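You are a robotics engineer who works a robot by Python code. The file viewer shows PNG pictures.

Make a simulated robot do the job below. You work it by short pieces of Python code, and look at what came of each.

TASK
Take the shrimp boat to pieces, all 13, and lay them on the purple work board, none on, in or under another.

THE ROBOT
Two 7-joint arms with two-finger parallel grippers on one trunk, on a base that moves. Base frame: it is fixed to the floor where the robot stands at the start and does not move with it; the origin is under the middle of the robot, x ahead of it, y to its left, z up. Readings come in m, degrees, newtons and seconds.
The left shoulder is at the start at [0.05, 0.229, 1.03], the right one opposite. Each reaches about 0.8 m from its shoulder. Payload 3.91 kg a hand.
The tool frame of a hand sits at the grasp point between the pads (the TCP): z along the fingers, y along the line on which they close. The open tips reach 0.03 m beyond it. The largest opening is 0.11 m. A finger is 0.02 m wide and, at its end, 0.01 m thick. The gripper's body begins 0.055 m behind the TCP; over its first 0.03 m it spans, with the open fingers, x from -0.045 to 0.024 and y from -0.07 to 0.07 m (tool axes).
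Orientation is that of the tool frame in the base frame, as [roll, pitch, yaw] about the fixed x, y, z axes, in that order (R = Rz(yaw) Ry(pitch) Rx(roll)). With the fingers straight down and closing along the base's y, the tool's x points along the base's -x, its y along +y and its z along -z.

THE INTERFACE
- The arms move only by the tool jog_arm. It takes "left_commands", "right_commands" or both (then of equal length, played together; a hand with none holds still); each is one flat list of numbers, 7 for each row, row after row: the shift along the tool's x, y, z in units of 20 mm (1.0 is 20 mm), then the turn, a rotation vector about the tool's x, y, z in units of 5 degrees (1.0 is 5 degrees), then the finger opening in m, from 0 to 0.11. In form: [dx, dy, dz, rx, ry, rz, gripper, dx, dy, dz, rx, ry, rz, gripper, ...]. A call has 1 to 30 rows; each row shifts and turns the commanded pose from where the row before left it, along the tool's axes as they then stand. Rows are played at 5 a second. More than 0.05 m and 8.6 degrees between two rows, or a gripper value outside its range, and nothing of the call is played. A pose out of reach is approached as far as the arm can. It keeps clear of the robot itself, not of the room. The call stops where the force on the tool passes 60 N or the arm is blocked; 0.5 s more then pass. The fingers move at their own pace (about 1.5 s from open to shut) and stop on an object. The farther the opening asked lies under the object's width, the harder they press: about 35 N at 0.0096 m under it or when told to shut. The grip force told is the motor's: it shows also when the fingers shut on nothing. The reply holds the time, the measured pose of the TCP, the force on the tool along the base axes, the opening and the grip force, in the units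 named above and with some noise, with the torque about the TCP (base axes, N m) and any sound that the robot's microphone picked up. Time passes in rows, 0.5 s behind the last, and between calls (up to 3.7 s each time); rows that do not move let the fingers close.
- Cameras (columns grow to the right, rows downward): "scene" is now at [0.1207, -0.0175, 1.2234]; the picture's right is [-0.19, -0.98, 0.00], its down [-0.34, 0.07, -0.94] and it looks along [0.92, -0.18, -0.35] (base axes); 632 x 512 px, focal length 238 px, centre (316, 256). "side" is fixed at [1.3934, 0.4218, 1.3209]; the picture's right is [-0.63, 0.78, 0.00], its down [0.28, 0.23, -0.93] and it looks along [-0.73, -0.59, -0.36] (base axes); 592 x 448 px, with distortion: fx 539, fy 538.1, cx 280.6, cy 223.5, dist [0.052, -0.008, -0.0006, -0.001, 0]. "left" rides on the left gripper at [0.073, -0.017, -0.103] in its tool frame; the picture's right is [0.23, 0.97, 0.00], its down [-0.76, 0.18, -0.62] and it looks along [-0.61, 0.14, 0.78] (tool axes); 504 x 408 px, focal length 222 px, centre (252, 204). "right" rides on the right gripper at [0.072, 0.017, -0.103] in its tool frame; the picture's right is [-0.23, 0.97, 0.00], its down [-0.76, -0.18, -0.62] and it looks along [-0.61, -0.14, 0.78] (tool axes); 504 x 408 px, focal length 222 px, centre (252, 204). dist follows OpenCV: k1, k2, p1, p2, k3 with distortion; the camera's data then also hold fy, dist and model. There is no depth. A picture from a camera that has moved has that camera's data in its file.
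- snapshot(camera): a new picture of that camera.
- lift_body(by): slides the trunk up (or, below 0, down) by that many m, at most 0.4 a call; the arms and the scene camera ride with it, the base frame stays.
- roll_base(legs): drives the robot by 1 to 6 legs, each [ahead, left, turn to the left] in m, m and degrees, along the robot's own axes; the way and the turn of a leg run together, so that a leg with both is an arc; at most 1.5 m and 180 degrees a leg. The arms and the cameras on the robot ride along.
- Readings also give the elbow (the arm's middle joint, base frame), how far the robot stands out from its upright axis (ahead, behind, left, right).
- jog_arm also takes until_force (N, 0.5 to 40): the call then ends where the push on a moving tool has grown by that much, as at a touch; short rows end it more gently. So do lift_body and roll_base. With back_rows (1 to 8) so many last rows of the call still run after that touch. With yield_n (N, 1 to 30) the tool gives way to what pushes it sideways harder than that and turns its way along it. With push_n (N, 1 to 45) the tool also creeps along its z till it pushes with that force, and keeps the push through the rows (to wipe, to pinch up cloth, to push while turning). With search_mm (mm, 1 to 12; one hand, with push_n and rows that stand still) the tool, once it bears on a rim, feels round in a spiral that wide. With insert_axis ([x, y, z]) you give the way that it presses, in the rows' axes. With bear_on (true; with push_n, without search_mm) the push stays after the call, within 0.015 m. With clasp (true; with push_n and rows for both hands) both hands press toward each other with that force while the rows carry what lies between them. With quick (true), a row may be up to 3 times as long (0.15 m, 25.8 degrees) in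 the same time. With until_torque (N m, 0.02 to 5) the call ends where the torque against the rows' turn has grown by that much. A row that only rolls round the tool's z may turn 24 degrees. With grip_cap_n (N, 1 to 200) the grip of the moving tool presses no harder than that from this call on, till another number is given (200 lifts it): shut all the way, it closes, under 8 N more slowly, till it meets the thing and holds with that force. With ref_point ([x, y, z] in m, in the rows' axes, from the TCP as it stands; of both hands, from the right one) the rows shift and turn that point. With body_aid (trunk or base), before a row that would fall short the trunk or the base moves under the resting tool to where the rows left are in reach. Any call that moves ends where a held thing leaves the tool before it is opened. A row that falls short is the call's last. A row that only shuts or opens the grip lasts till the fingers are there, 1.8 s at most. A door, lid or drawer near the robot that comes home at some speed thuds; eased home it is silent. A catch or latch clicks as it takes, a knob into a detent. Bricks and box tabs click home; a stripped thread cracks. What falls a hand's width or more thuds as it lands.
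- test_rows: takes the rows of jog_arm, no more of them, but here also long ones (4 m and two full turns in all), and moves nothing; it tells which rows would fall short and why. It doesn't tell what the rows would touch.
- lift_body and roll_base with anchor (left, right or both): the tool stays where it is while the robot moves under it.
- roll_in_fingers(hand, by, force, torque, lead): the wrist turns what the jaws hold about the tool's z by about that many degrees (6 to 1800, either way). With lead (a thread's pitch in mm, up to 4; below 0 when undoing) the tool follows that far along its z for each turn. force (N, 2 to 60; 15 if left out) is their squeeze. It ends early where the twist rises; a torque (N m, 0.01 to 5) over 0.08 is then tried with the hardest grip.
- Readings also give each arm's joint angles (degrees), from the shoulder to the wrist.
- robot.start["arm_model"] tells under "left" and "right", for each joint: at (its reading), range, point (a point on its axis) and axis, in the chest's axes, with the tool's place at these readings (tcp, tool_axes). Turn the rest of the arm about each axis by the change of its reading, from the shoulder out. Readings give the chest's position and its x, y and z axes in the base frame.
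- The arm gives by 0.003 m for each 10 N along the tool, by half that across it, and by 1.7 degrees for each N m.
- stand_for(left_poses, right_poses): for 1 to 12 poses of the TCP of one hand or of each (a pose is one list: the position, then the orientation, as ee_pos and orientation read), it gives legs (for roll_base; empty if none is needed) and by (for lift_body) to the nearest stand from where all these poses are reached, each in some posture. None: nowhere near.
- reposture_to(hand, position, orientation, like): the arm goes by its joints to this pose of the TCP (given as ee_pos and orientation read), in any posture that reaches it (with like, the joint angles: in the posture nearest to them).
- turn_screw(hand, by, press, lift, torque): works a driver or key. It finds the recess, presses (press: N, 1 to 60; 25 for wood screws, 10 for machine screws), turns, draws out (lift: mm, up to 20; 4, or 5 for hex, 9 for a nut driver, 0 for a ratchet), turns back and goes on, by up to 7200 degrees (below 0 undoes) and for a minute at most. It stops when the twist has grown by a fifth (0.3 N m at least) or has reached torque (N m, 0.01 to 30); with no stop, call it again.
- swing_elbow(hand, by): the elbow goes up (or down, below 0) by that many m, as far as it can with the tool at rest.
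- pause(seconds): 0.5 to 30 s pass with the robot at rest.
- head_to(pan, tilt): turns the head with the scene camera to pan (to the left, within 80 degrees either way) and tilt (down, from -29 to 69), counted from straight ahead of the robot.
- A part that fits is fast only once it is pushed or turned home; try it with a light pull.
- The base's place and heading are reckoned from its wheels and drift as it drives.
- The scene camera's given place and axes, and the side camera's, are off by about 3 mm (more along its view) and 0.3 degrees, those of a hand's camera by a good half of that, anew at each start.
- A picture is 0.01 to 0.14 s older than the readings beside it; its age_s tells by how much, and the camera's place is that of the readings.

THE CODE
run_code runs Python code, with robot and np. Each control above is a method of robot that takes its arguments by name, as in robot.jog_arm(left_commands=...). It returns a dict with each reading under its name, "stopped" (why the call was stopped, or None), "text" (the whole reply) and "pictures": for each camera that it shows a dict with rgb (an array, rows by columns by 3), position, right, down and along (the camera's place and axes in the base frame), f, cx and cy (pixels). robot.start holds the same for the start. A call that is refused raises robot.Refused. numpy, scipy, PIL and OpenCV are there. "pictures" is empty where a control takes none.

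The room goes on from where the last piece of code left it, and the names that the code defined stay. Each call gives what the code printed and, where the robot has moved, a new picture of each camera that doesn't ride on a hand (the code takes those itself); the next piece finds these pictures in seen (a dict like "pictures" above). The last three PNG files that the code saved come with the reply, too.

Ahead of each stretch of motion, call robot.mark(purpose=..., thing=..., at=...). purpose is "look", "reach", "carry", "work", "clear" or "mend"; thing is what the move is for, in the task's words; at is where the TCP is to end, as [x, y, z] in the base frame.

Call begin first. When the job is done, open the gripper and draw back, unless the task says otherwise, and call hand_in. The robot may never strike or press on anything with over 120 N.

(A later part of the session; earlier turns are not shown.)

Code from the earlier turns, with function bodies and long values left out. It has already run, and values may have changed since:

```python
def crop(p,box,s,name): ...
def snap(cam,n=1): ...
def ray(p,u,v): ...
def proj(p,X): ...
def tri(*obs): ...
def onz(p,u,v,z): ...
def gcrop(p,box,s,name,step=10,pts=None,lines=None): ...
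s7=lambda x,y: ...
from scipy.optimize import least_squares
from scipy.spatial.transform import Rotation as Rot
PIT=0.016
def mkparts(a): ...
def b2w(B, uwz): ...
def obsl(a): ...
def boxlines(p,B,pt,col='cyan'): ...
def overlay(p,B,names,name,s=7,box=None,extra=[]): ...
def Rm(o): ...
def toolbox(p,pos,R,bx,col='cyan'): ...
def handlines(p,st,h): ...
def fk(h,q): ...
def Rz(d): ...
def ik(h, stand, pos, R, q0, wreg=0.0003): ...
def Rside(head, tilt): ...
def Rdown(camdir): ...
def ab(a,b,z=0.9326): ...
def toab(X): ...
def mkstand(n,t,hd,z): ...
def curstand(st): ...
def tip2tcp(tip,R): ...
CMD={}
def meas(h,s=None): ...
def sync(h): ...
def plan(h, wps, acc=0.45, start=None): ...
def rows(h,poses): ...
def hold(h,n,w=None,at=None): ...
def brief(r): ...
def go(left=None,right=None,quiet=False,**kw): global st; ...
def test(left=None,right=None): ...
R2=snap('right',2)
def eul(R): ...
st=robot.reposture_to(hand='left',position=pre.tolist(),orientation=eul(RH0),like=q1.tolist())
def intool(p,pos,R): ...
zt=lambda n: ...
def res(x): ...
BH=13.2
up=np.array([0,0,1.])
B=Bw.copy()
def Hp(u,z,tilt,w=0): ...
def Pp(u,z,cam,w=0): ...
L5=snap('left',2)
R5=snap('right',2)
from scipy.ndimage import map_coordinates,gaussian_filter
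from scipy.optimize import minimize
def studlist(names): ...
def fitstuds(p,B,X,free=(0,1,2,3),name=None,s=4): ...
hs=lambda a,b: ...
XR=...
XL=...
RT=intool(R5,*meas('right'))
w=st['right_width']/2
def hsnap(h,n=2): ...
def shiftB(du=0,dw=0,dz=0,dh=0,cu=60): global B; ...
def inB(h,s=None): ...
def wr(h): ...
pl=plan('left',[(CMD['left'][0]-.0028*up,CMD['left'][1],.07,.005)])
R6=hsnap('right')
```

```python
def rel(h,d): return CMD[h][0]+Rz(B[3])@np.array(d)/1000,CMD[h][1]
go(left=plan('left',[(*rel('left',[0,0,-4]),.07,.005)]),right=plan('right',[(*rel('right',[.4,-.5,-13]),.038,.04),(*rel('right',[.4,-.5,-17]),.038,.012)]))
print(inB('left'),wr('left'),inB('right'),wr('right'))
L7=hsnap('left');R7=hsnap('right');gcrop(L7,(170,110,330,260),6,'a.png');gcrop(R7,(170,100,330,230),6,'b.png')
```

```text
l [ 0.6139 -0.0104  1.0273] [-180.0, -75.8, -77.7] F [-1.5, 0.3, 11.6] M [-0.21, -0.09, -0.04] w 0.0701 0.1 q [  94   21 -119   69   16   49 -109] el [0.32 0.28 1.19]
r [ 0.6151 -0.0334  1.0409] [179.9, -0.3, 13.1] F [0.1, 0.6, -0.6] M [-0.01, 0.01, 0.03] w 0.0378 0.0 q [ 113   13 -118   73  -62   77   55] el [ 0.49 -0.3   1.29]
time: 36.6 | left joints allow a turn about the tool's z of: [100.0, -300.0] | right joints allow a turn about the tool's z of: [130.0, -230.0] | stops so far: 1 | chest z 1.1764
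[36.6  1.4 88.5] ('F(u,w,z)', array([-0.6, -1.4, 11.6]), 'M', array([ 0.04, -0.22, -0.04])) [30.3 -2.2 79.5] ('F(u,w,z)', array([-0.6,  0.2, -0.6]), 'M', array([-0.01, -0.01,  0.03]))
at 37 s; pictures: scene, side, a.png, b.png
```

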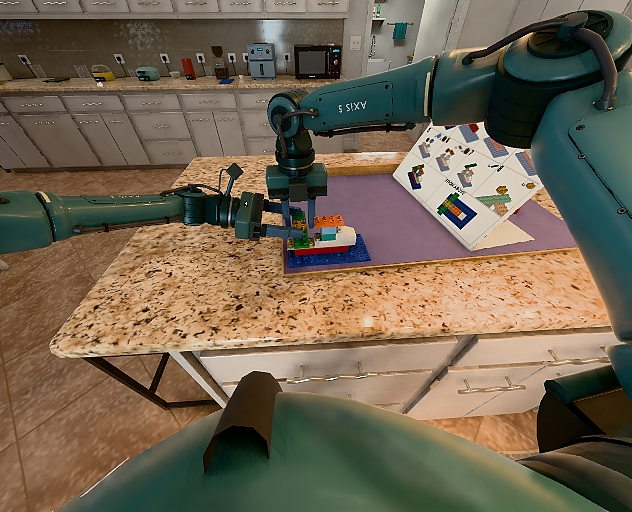

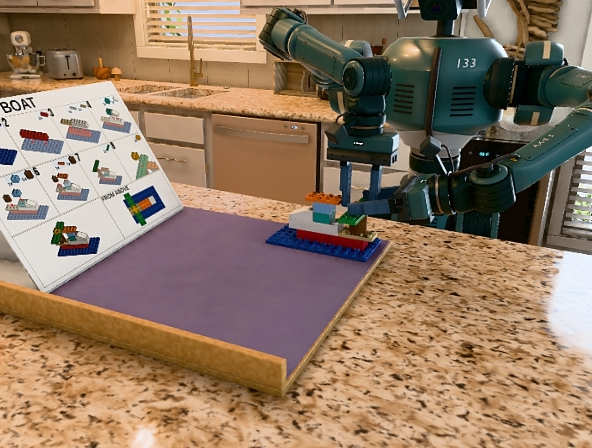

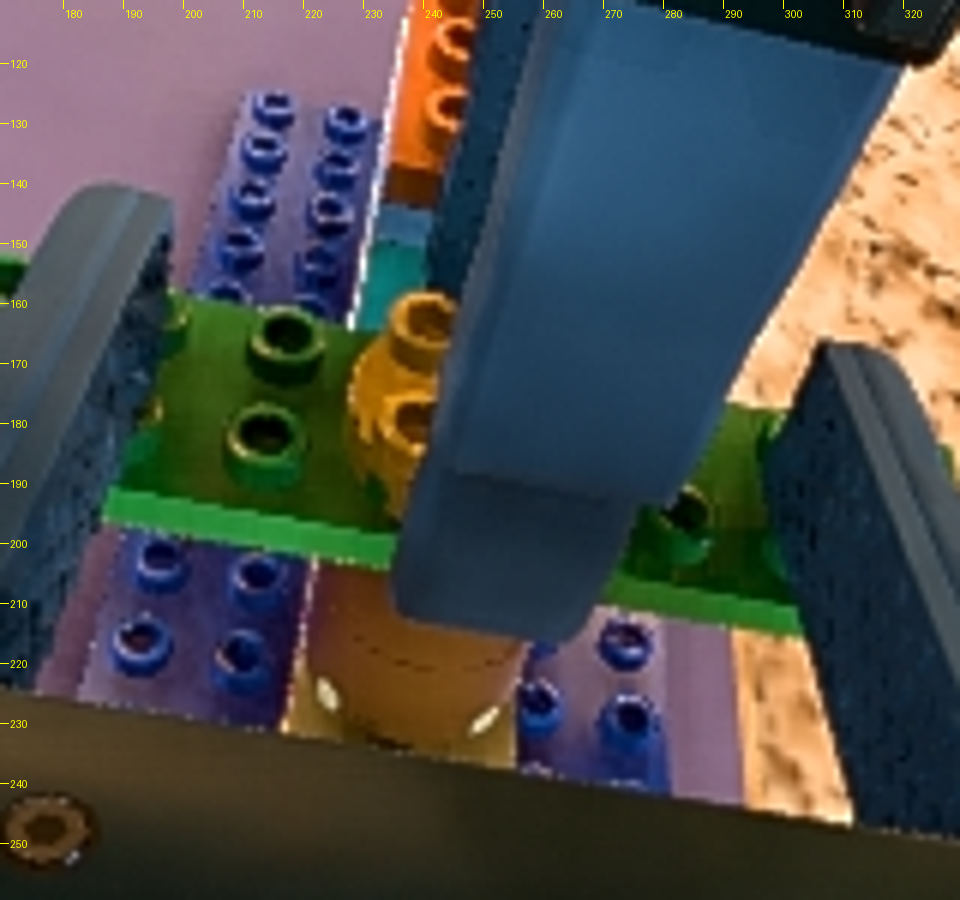

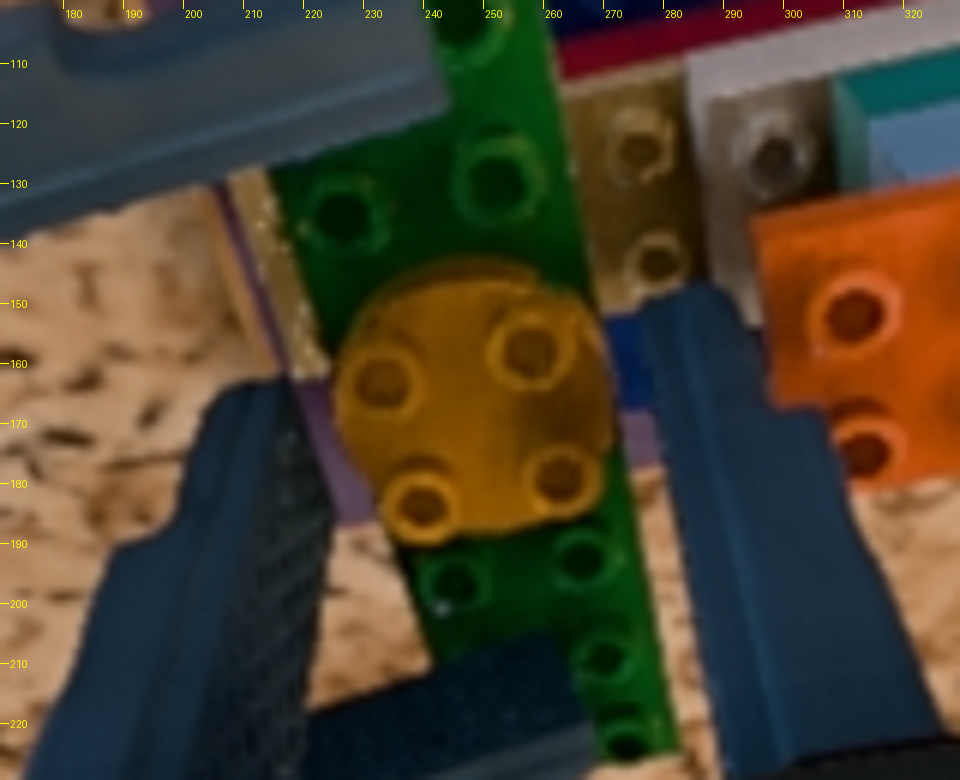

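```python
robot.mark(purpose='work',thing='yellow round plate of the shrimp boat',at=Pp(32,78,90)[0].tolist())
pr=plan('right',[(*rel('right',[0,0,-2.0]),.038,.012)])
go(left=plan('left',[(*rel('left',[0,0,-4]),.07,.01)]),right=pr+hold('right',1,.02,pr[-1]))
print(inB('left'),wr('left'),inB('right'),wr('right'))
```

```text
l [ 0.6139 -0.0103  1.0271] [-179.8, -76.1, -77.8] F [-1.8, 0.7, 15.4] M [-0.29, -0.03, 0.02] w 0.0701 0.0 q [  94   21 -119   69   16   49 -109] el [0.32 0.28 1.19]
r [ 0.6175 -0.0325  1.0394] [179.9, -0.4, 13.1] F [0.6, 1.2, 0.5] M [0.01, 0.0, -0.01] w 0.0304 34.6 q [ 113   13 -118   72  -62   77   55] el [ 0.49 -0.3   1.29]
time: 37.4 | left joints allow a turn about the tool's z of: [100.0, -300.0] | right joints allow a turn about the tool's z of: [130.0, -230.0] | stops so far: 1 | chest z 1.1765
[36.6  1.4 88.5] ('F(u,w,z)', array([-1.1, -1.6, 15.4]), 'M', array([-0.04, -0.29,  0.02])) [30.   0.4 78. ] ('F(u,w,z)', array([-1. ,  0.9,  0.5]), 'M', array([ 0.  ,  0.01, -0.01]))
at 37 s; pictures: scene, side
```

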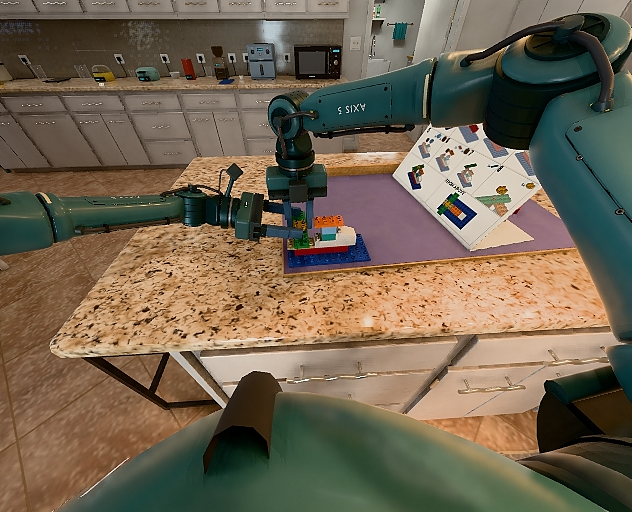

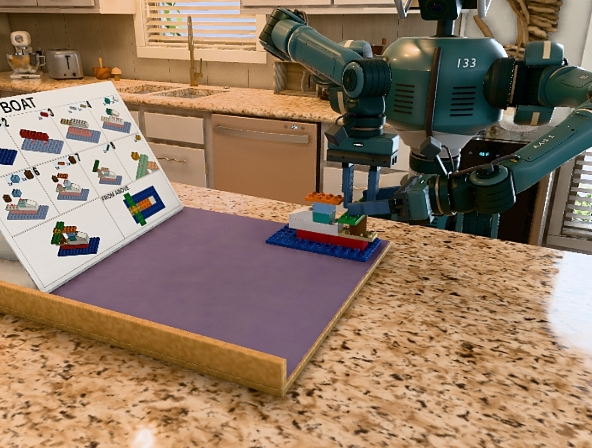

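```python
def peelposes(base,axis,piv,angs,lifts=None,w=.02):
    p,R=base;T=Rz(B[3]);c=p+.03*R[:,2]+T@np.array(piv)/1000;o=[]
    for i,a in enumerate(angs):
        Q=Rot.from_rotvec(T@np.array(axis,float)*np.radians(a)).as_matrix()
        o.append((c+Q@(p-c)+up*(lifts[i]/1000 if lifts is not None else 0),Q@R,w))
    return o
def rep():
    ang=np.degrees(Rot.from_matrix(meas('right')[1]@G0[1].T).as_rotvec())
    print('  H',inB('left'),*wr('left'),'\n  P',inB('right'),*wr('right'),'rot',(Rz(B[3]).T@ang).round(1),'w',st['right_width'],[l for l in st['text'].split('\n') if 'sound' in l or 'heard' in l or 'stopped' in l])
G0=CMD['right']
go(right=peelposes(G0,[0,1,0],[16,0,-1],[1,2,3],[.3,.6,1]));rep()
```

```text
l [ 0.6139 -0.0103  1.027 ] [-180.0, -76.1, -77.7] F [-1.0, 2.3, 15.9] M [-0.28, -0.07, 0.0] w 0.0701 0.3 q [  94   21 -118   69   16   49 -109] el [0.32 0.28 1.19]
r [ 0.6184 -0.0354  1.04  ] [-177.2, -0.1, 13.0] F [0.1, 0.4, -1.8] M [-0.1, -0.03, -0.04] w 0.0304 34.7 q [ 112   15 -117   74  -61   76   55] el [ 0.5  -0.31  1.29]
time: 38.3 | right joints allow a turn about the tool's z of: [130.0, -230.0] | heard: pop | stops so far: 1 | chest z 1.1764
  H [36.6  1.4 88.4] F(u,w,z) [-2.5 -0.5 15.9] M [ 0.01 -0.29  0.  ] 
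  P [31.5  0.5 78.6] F(u,w,z) [-0.4  0.2 -1.8] M [ 0.01 -0.1  -0.04] rot [0.1 2.8 0.2] w 0.0304 ['heard: pop']
at 38 s; pictures: scene, side
```

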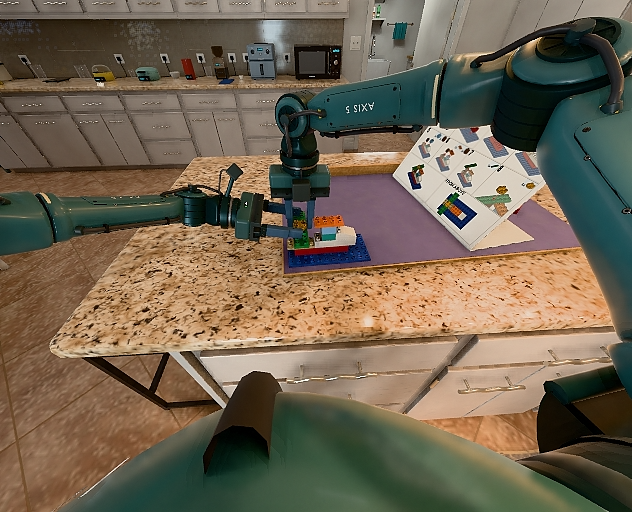

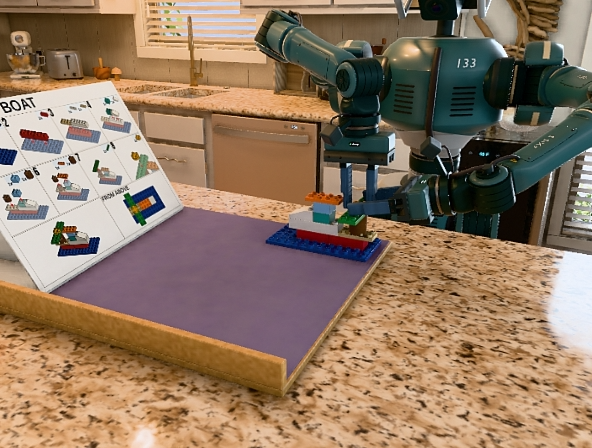

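```python
go(right=peelposes(G0,[0,1,0],[16,0,-1],[3.5,3.5,3,2,0.5,0],[2.5,5,9,15,22,26]));rep()
L8=hsnap('left');S3=snap('side');gcrop(L8,(170,90,330,260),5,'a.png');gcrop(S3,(290,150,400,260),8,'b.png')
```

```text
l [ 0.6139 -0.0103  1.027 ] [-179.8, -76.1, -77.8] F [-0.4, 1.7, 16.3] M [-0.31, -0.06, -0.02] w 0.0701 0.4 q [  94   21 -119   69   16   49 -109] el [0.32 0.28 1.19]
r [ 0.6178 -0.0328  1.0653] [-180.0, 0.1, 13.1] F [-0.3, 0.1, -0.1] M [-0.01, 0.02, -0.01] w 0.0304 35.4 q [ 114   13 -116   71  -60   80   54] el [ 0.49 -0.3   1.3 ]
time: 39.9 | right joints allow a turn about the tool's z of: [130.0, -230.0] | stops so far: 1 | chest z 1.1764
  H [36.6  1.4 88.4] F(u,w,z) [-1.7 -0.  16.3] M [-0.01 -0.32 -0.02] 
  P [ 30.3   0.4 103.9] F(u,w,z) [-0.2 -0.3 -0.1] M [-0.02 -0.01 -0.01] rot [-0.1 -0.   0.2] w 0.0304 []
at 40 s; pictures: scene, side, a.png, b.png
```

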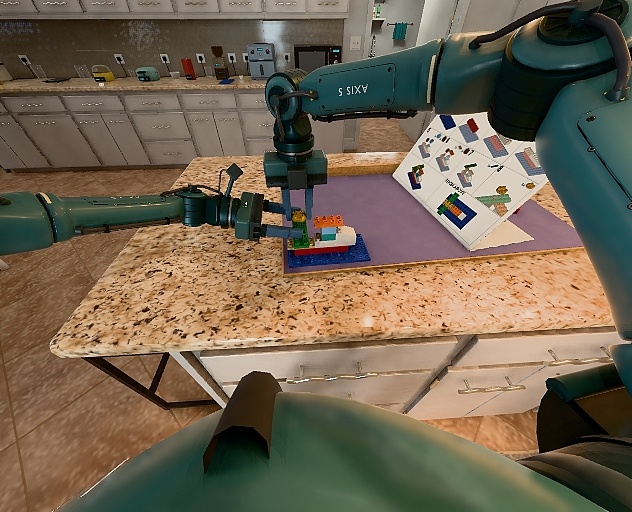

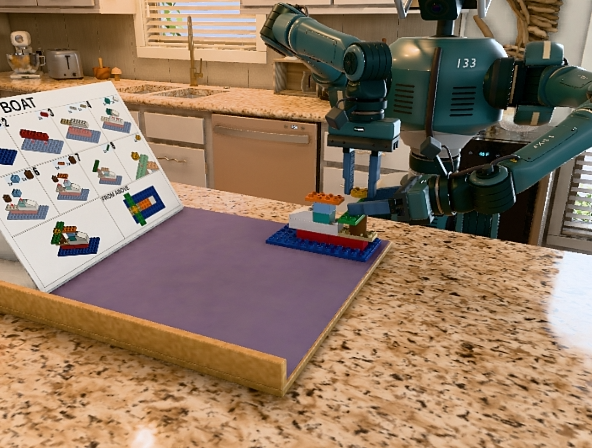

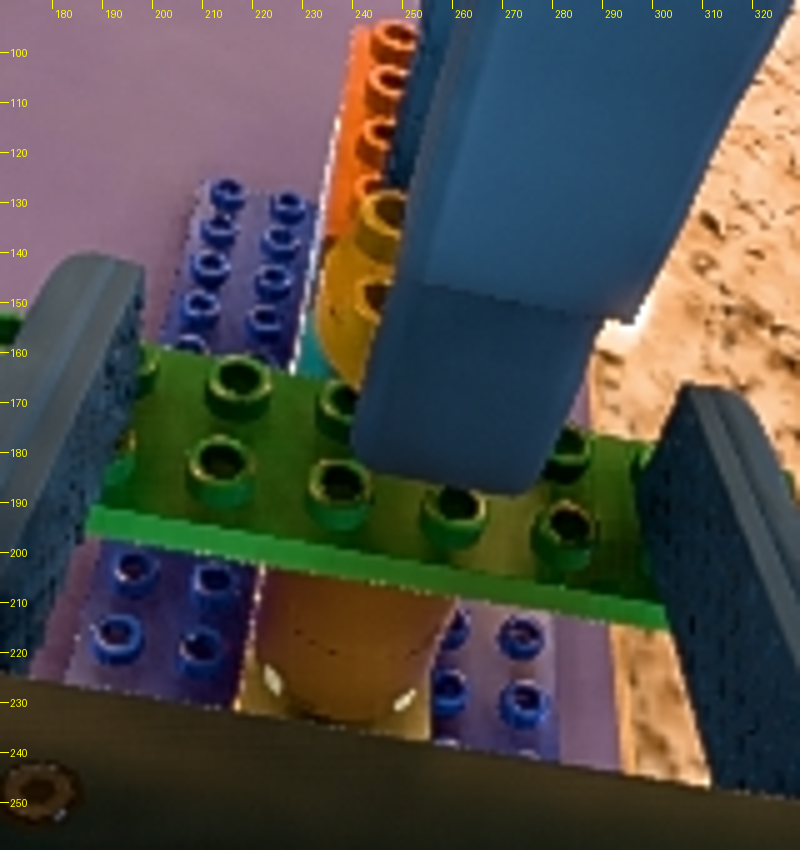

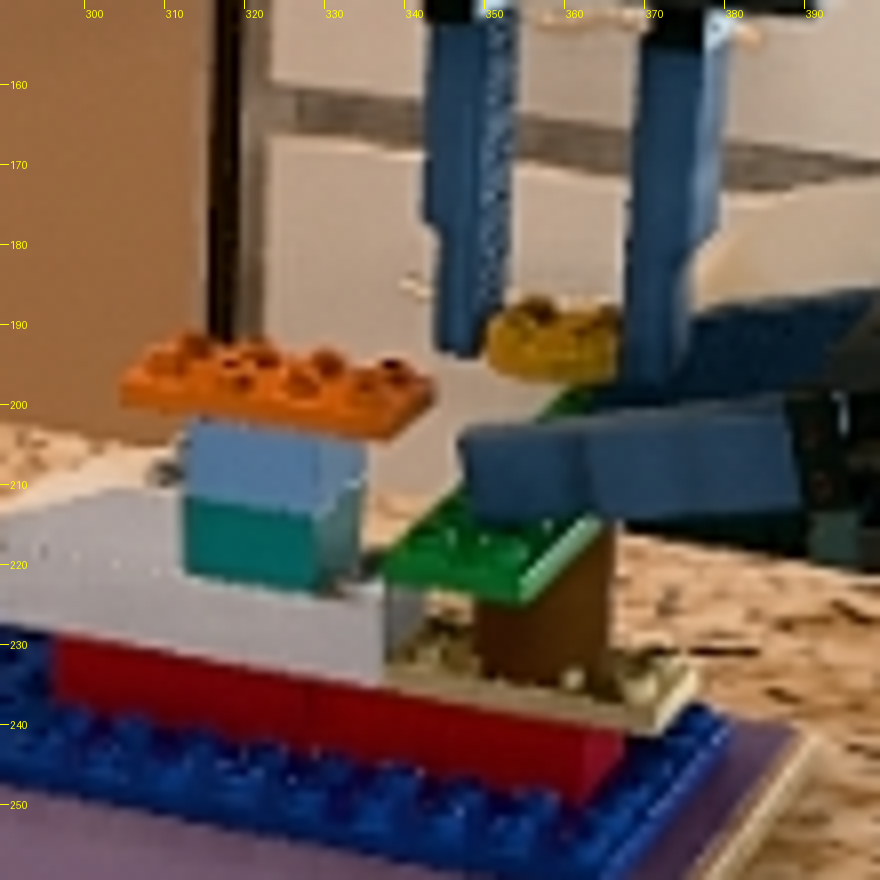

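```python
print('sheet',toab(onz(R2,329,125,.932)),toab(onz(R2,315,0,.932)),'edge',[toab(onz(R2,*uv,0.931)) for uv in[(51.5,191),(200,164),(352,132)]])
def slot(a,b,ztip,cam=0):
    R=Rdown(BH-90+cam);return tip2tcp(ab(a,b,B[2]+ztip/1000),R),R
SL=dict(yellow=(.14,-.392),green=(.15,-.339),brown2=(.142,-.290),brown1=(.142,-.243),ltblue=(.145,-.196),orange=(.146,-.132),slope=(.146,-.062),teal=(.085,-.390))
pr=plan('right',[(*Pp(150,120,90,w=30),.02,.2,.04),(*slot(*SL['yellow'],45,90),.02,.2,.03),(*slot(*SL['yellow'],8,90),.02,.08),(*slot(*SL['yellow'],1.0,90),.02,.02)])
pl=plan('left',[(*Hp(35,97,15),.07,.06,.005),(*Hp(-6,102,15),.06,.12,.012),(*Hp(-6,63,15),.046,.12,.012),(*Hp(40,51.5,15),.046,.08)])
robot.mark(purpose='carry',thing='yellow round plate',at=pr[-1][0].tolist())
go(left=pl,right=pr);print(inB('left'),inB('right'),wr('right'))
L9=hsnap('left');S3=snap('side');gcrop(L9,(150,60,350,260),5,'a.png');gcrop(S3,(290,170,420,270),8,'b.png');R9=hsnap('right');gcrop(R9,(170,100,330,230),5,'c.png')
```

```text
sheet [ 0.013  -0.4524] [ 0.1435 -0.4391] edge [array([-0.0007,  0.0004]), array([-0.006 , -0.2605]), array([-0.0041, -0.4836])]
l [ 0.6117 -0.0134  0.991 ] [-179.2, -75.0, -77.7] F [-0.1, -0.4, 0.1] M [-0.01, 0.01, -0.02] w 0.0464 0.0 q [  89   20 -118   68   14   47 -112] el [0.32 0.27 1.17]
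r [ 0.773  -0.3533  0.9636] [-180.0, 0.1, 13.1] F [-0.7, -0.1, 0.2] M [-0.02, 0.01, 0.02] w 0.0304 35.2 q [ 100   41 -121   50  -68   77    9] el [ 0.49 -0.44  1.21]
time: 43.9 | left joints allow a turn about the tool's z of: [90.0, -300.0] | right joints allow a turn about the tool's z of: [160.0, -180.0] | stops so far: 1 | chest z 1.1809
[39.  -1.  51.8] [377.3  80.4   2.2] ('F(u,w,z)', array([-0.1, -0.7,  0.2]), 'M', array([-0.01, -0.02,  0.02]))
at 44 s; pictures: scene, side, a.png, b.png, c.png
```

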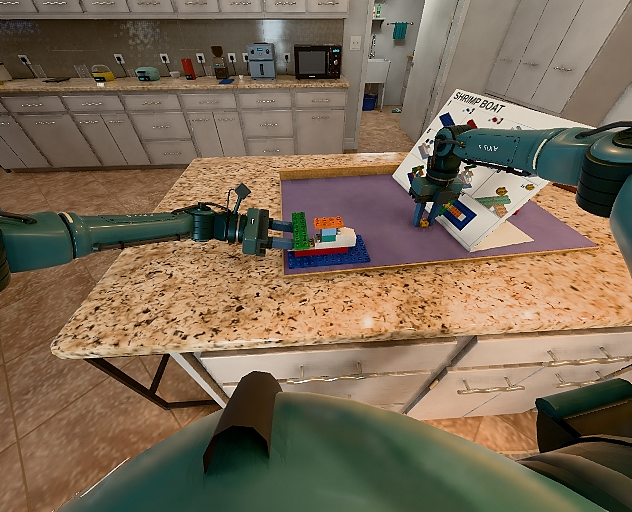

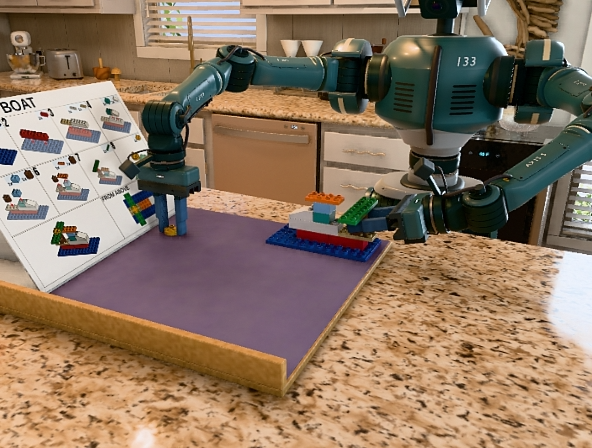

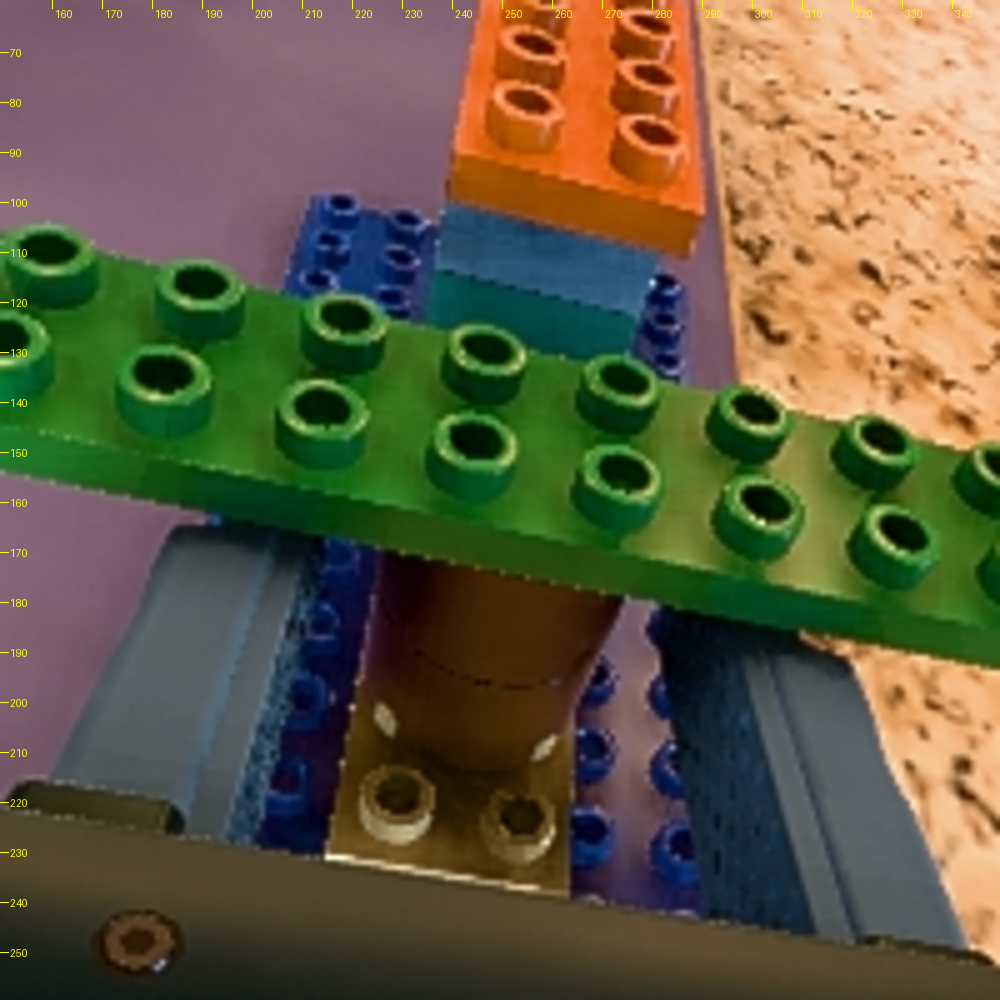

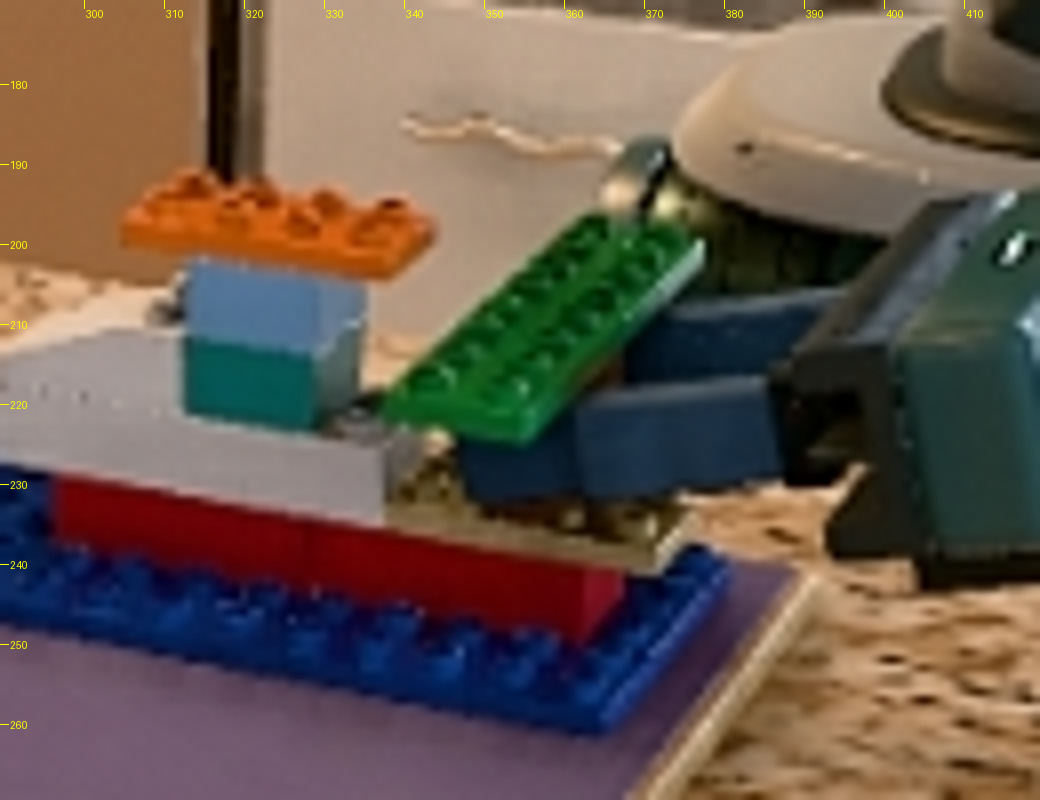

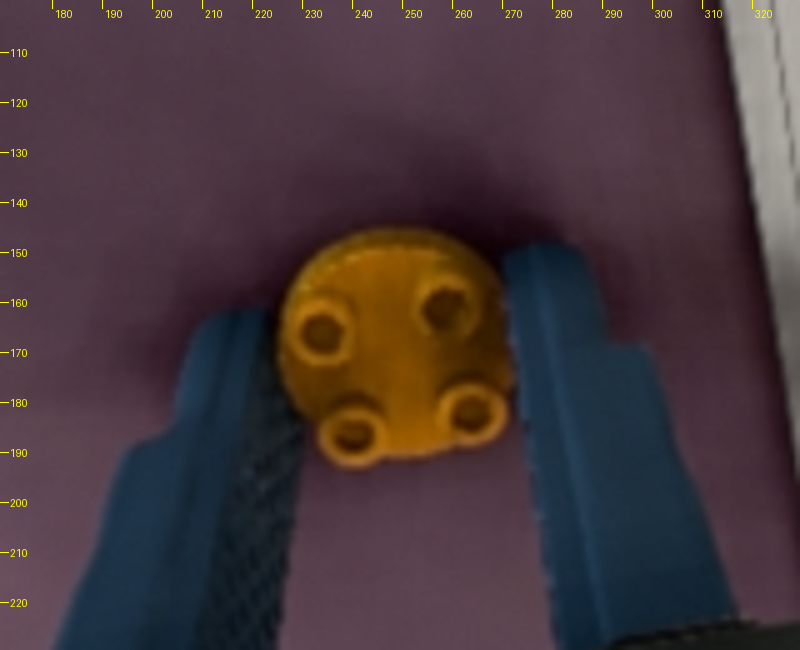

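```python
BL=fitstuds(L9,B,studlist([('green',hs(1,3),[-2.5,-1.5,-.5,.5,1.5,2.5]),('orange',hs(4,6),[-.5,.5]),('tan',[.5],[-.5,.5]),('blue',hs(10,12),[2.5,1.5])]))
go(right=plan('right',[(*rel('right',[0,0,-2]),.02,.01)]),left=plan('left',[(*rel('left',[0,.7,0]),.036,.01)]),quiet=True);print(inB('right'),wr('right'))
```

```text
fit [  0.6111  -0.0033   0.9331 -77.039 ] shift u,w,z mm [0.  0.6 1.7] dhead 0.11 score 0.97
[375.2  79.9   0.6] ('F(u,w,z)', array([ 1.6, -1.1,  3.2]), 'M', array([-0.02, -0.04,  0.03]))
at 44 s; pictures: scene, side
```

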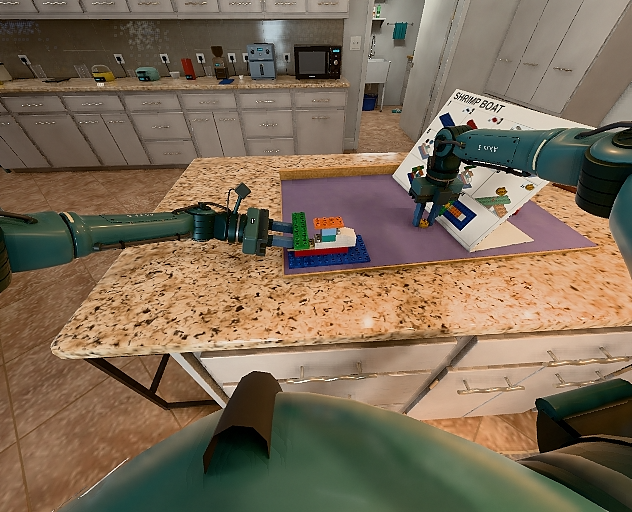

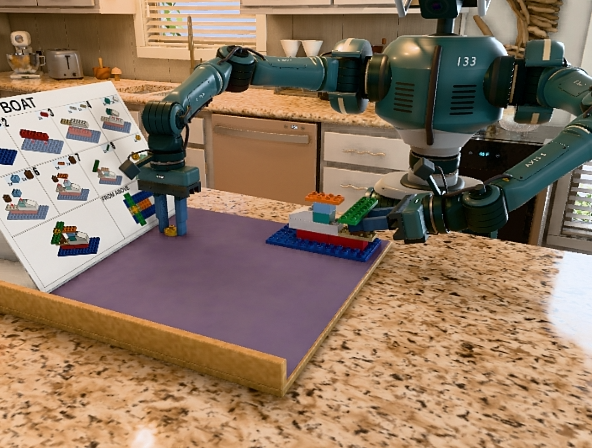

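```python
POFF=Rz(B[3])@[-.001,0,0]
robot.mark(purpose='clear',thing='yellow round plate',at=slot(*SL['yellow'],40,90)[0].tolist())
go(right=hold('right',1,.041),left=hold('left',1,.02),quiet=True)
pr=plan('right',[(*slot(*SL['yellow'],50,90),.041,.15,.025),(*Pp(170,125,90,w=-10),.044,.22,.05),(*Pp(32,118,90,w=-45),.044,.2,.02),(*Pp(32,84,90,w=-45),.044,.08)])
robot.mark(purpose='reach',thing='green plate of the shrimp boat',at=Pp(32,71,90,w=-45)[0].tolist())
go(right=pr,left=plan('left',[(*rel('left',[0,0,-5]),.02,.01)]));print(inB('left'),wr('left'),inB('right'))
R10=hsnap('right');BR=fitstuds(R10,B,studlist([('green',hs(1,3),[-2.5,-1.5,-.5,.5,1.5]),('orange',hs(4,8),[-.5,.5])]),name='a.png')
```

```text
l [ 0.6156 -0.0152  0.991 ] [-179.1, -75.4, -78.0] F [-2.8, 0.4, 8.6] M [-0.1, 0.03, 0.01] w 0.0306 35.0 q [  90   20 -119   67   17   48 -113] el [0.32 0.27 1.17]
r [ 0.5733 -0.041   1.0447] [-180.0, -0.3, 13.0] F [0.3, -0.7, -0.8] M [-0.01, -0.01, 0.01] w 0.0442 0.1 q [ 117   16 -118   85  -62   75   63] el [ 0.48 -0.32  1.3 ]
time: 49.3 | left joints allow a turn about the tool's z of: [90.0, -300.0] | right joints allow a turn about the tool's z of: [120.0, -240.0] | stops so far: 1 | chest z 1.1751
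[41.7  2.3 52. ] ('F(u,w,z)', array([-1. , -2.6,  8.6]), 'M', array([-0.05, -0.09,  0.01])) [ 28.4 -44.6  83.3]
fit [  0.6105  -0.0026   0.9302 -77.5612] shift u,w,z mm [-0.8 -0.4 -1.2] dhead -0.41 score 0.7
at 49 s; pictures: scene, side, a.png
```

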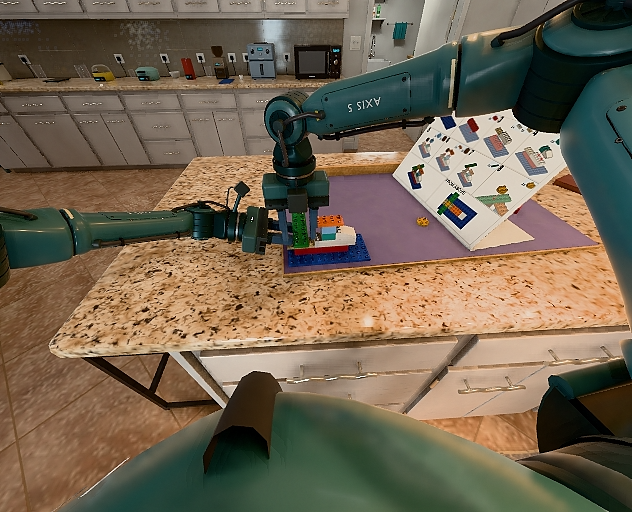

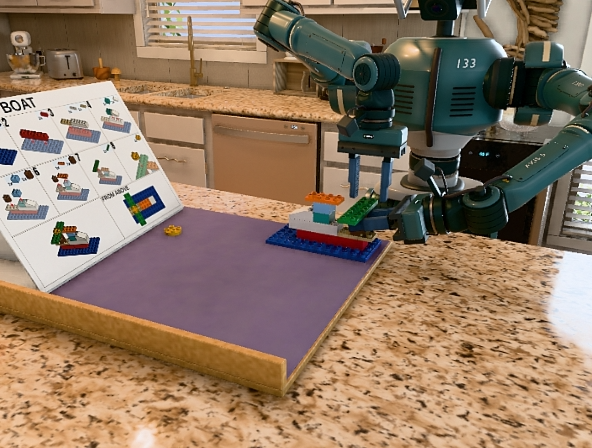

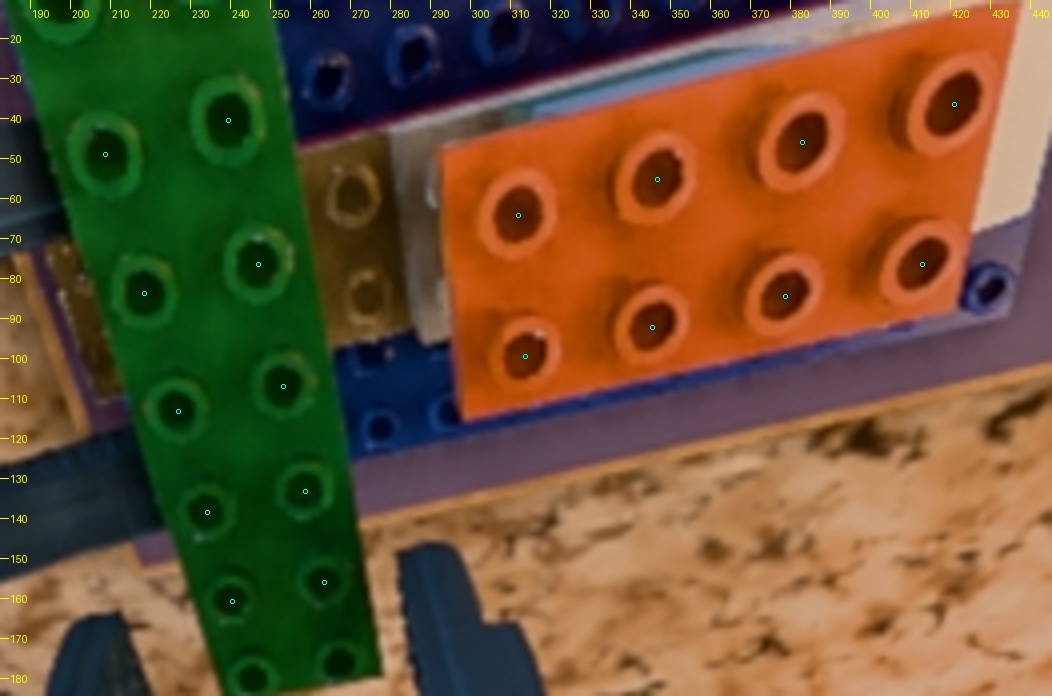

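```python
def bias(h,d): CMD[h]=(CMD[h][0]+Rz(B[3])@np.array(d)/1000,CMD[h][1])
bias('right',[-2.1,0,-.4])
robot.mark(purpose='reach',thing='green plate of the shrimp boat',at=Pp(32,71,90,w=-45)[0].tolist())
pr=plan('right',[(*Pp(32,74,90,w=-45),.04,.04),(*Pp(32,70.8,90,w=-45),.04,.015)])
go(right=pr+hold('right',1,.02,pr[-1]),quiet=True);G0=CMD['right'];rep()
robot.mark(purpose='work',thing='green plate of the shrimp boat',at=Pp(32,80,90,w=-45)[0].tolist())
go(right=peelposes(G0,[0,1,0],[16,0,-.5],[1,2,3,4],[.2,.4,.7,1]),quiet=True);rep()
```

```text
H [41.7  2.3 52. ] F(u,w,z) [ 1.4 -0.6  7.5] M [-0.06 -0.02  0.06] 
  P [ 30.5 -44.8  69.9] F(u,w,z) [-1.6 -2.1 -0.4] M [-0.15 -0.01  0.  ] rot [-0.1  0.1  0.2] w 0.0308 []
  H [41.8  2.3 52. ] F(u,w,z) [ 1.  -2.   8.9] M [-0.01 -0.02  0.08] 
  P [ 31.5 -43.8  72.3] F(u,w,z) [-3.2  1.  -3.2] M [-0.22  0.04  0.  ] rot [-0.4  3.5  0.2] w 0.0308 ['heard: pop']
at 52 s; pictures: scene, side
```

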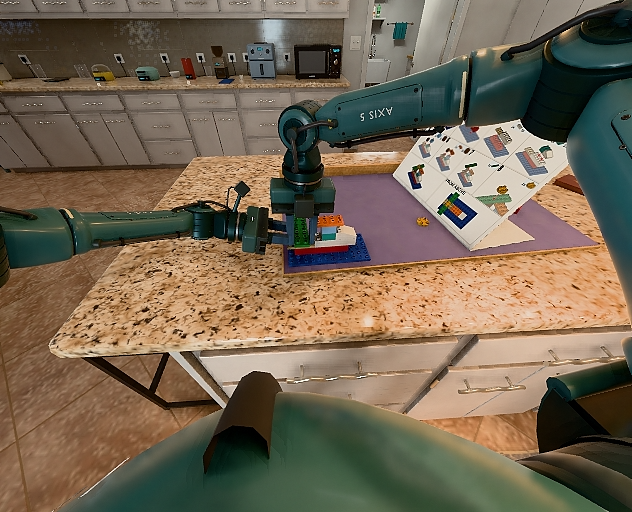

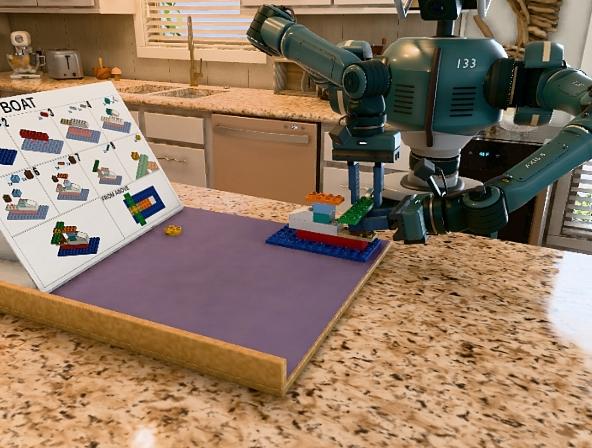

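```python
go(right=peelposes(G0,[0,1,0],[16,0,-.5],[4,3.5,3,2,1,0,0],[2.5,5,9,16,26,35,39]),quiet=True);rep()
L8=hsnap('left');S3=snap('side');gcrop(L8,(120,30,400,260),4,'a.png');gcrop(S3,(290,150,400,260),8,'b.png')
```

```text
H [41.2  0.3 52. ] F(u,w,z) [ 2.2 -1.   7.8] M [-0.06 -0.12 -0.02] 
  P [ 32.8 -45.5 109.1] F(u,w,z) [-0.2 -0.3 -0.3] M [-0.04 -0.   -0.03] rot [-0.1 -0.2  0.3] w 0.0308 []
at 55 s; pictures: scene, side, a.png, b.png
```

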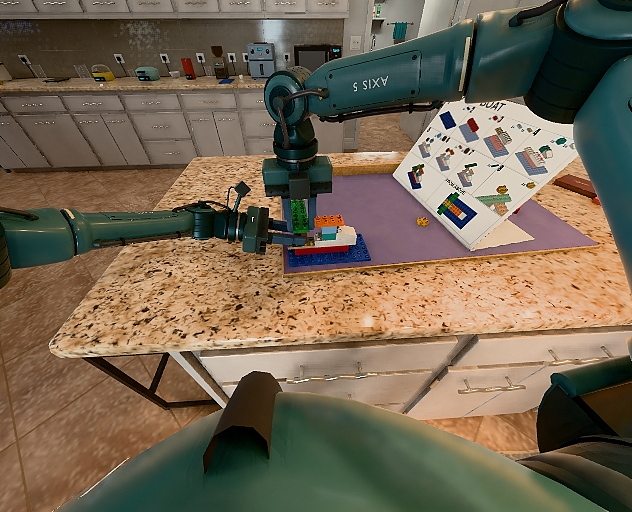

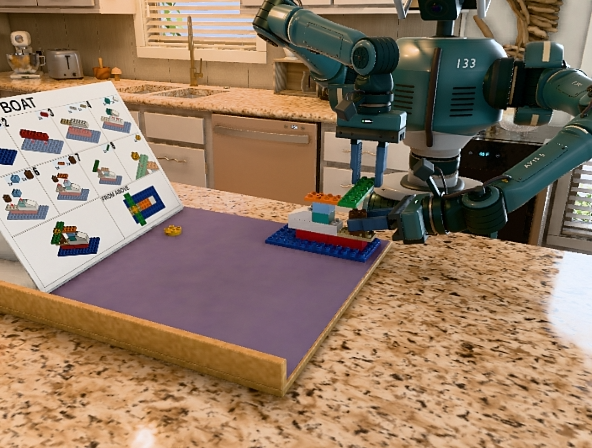

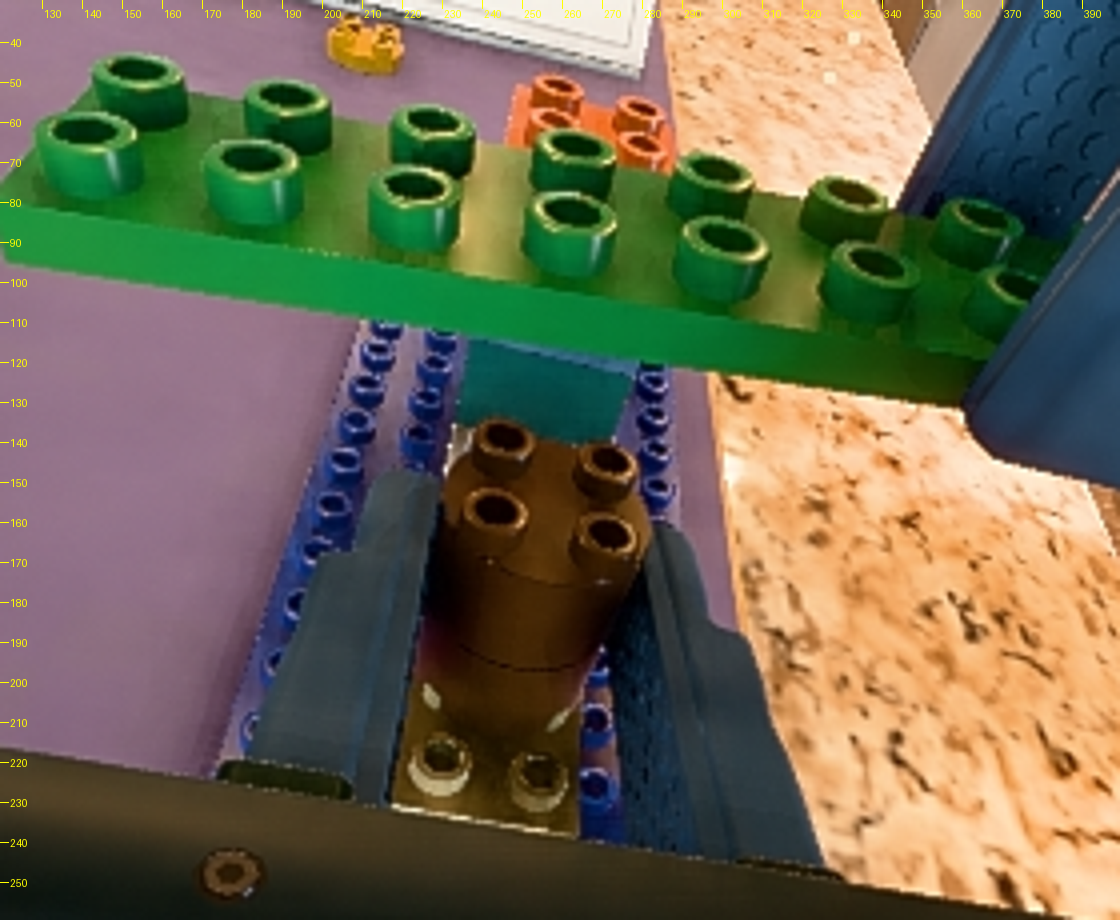

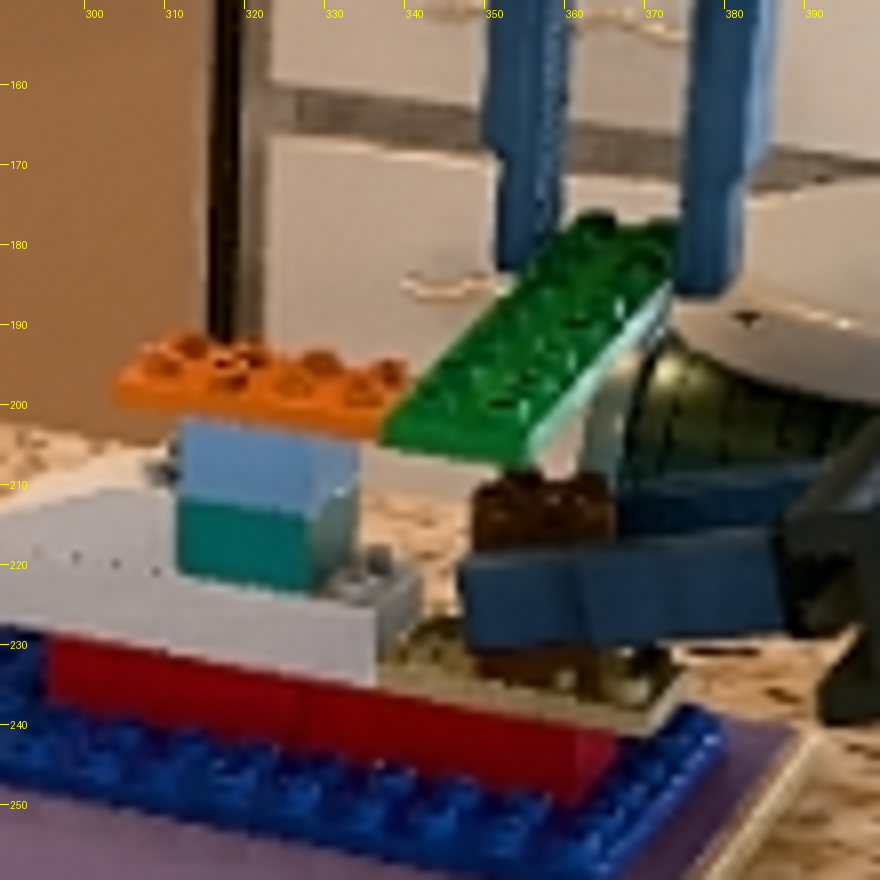

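```python
uv=np.array([(88,128),(254,157),(415,186),(571,212),(723,238),(870,264),(140,69),(289,97),(434,122),(576,146),(713,170),(847,192),(978,214)])/4+[119.5,29.5]
X=np.array([(-.008,w*PIT,.0104) for w in(3.5,2.5,1.5,.5,-.5,-1.5)]+[(.008,w*PIT,.0104) for w in(3.5,2.5,1.5,.5,-.5,-1.5,-2.5)])
f=least_squares(lambda x:(proj(L8,b2w(B,Rot.from_rotvec(np.radians(x[3:])).apply(X)+x[:3]/1000))-uv).ravel(),[32,0,108,0,0,0]);print(f.x,np.abs(f.fun).max())
BL=fitstuds(L8,B,studlist([('brown2',hs(1,3),[-.5,.5]),('tan',[.5],[-.5,.5]),('blue',hs(6,10),[2.5])]))
```

```text
[ 34.8329   1.3877 106.0194  -4.5765  -0.3079   0.2067] 0.5743435526715785
fit [  0.6134  -0.0027   0.9343 -77.6534] shift u,w,z mm [0.1 2.3 2.9] dhead -0.5 score 0.83
at 55 s; pictures: none, as the robot has not moved
```

```python
shiftB(0,1.0,0,-.3)
def tiltpose(pose,axis,deg):
    return peelposes(pose,axis,[0,0,0],[deg])[0][:2]
gs=lambda z:tiltpose(slot(*SL['green'],z,90),[1,0,0],4.6)
pr=plan('right',[(*tiltpose(Pp(160,128,90,w=15),[1,0,0],4.6),.02,.2,.04),(*gs(55),.02,.2,.03),(*gs(8),.02,.08),(*gs(0.3),.02,.02)])
pl=plan('left',[(*rel('left',[0,0,4]),.02,.02)])+hold('left',3,.04,rel('left',[0,0,4]))
pl+=plan('left',[(*Hp(40,37,15),.04,.03)],start=pl[-1][:2])
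robot.mark(purpose='carry',thing='green plate',at=pr[-1][0].tolist())
go(left=pl,right=pr);print(inB('left'),wr('left'),inB('right'),wr('right'))
S3=snap('side');gcrop(S3,(140,170,420,290),4,'b.png');R9=hsnap('right');gcrop(R9,(150,0,350,230),4,'c.png')
```

```text
l [ 0.6148 -0.0129  0.9769] [179.4, -74.9, -76.8] F [0.4, 0.4, -0.6] M [-0.02, -0.04, 0.01] w 0.0393 0.0 q [  88   19 -119   66   16   48 -113] el [0.33 0.27 1.16]
r [ 0.7681 -0.3007  0.9633] [-179.9, -4.8, 13.3] F [-0.3, -0.5, 0.4] M [0.01, 0.02, 0.02] w 0.0308 35.2 q [ 103   39 -123   59  -70   70   18] el [ 0.5  -0.44  1.23]
time: 57.9 | left joints allow a turn about the tool's z of: [90.0, -300.0] | right joints allow a turn about the tool's z of: [160.0, -190.0] | stops so far: 1 | chest z 1.1776
[39.2  0.7 37.7] ('F(u,w,z)', array([-0.3,  0.5, -0.6]), 'M', array([ 0.03, -0.03,  0.01])) [324.3  90.3   2. ] ('F(u,w,z)', array([ 0.4, -0.4,  0.4]), 'M', array([-0.02,  0.01,  0.02]))
at 58 s; pictures: scene, side, b.png, c.png
```

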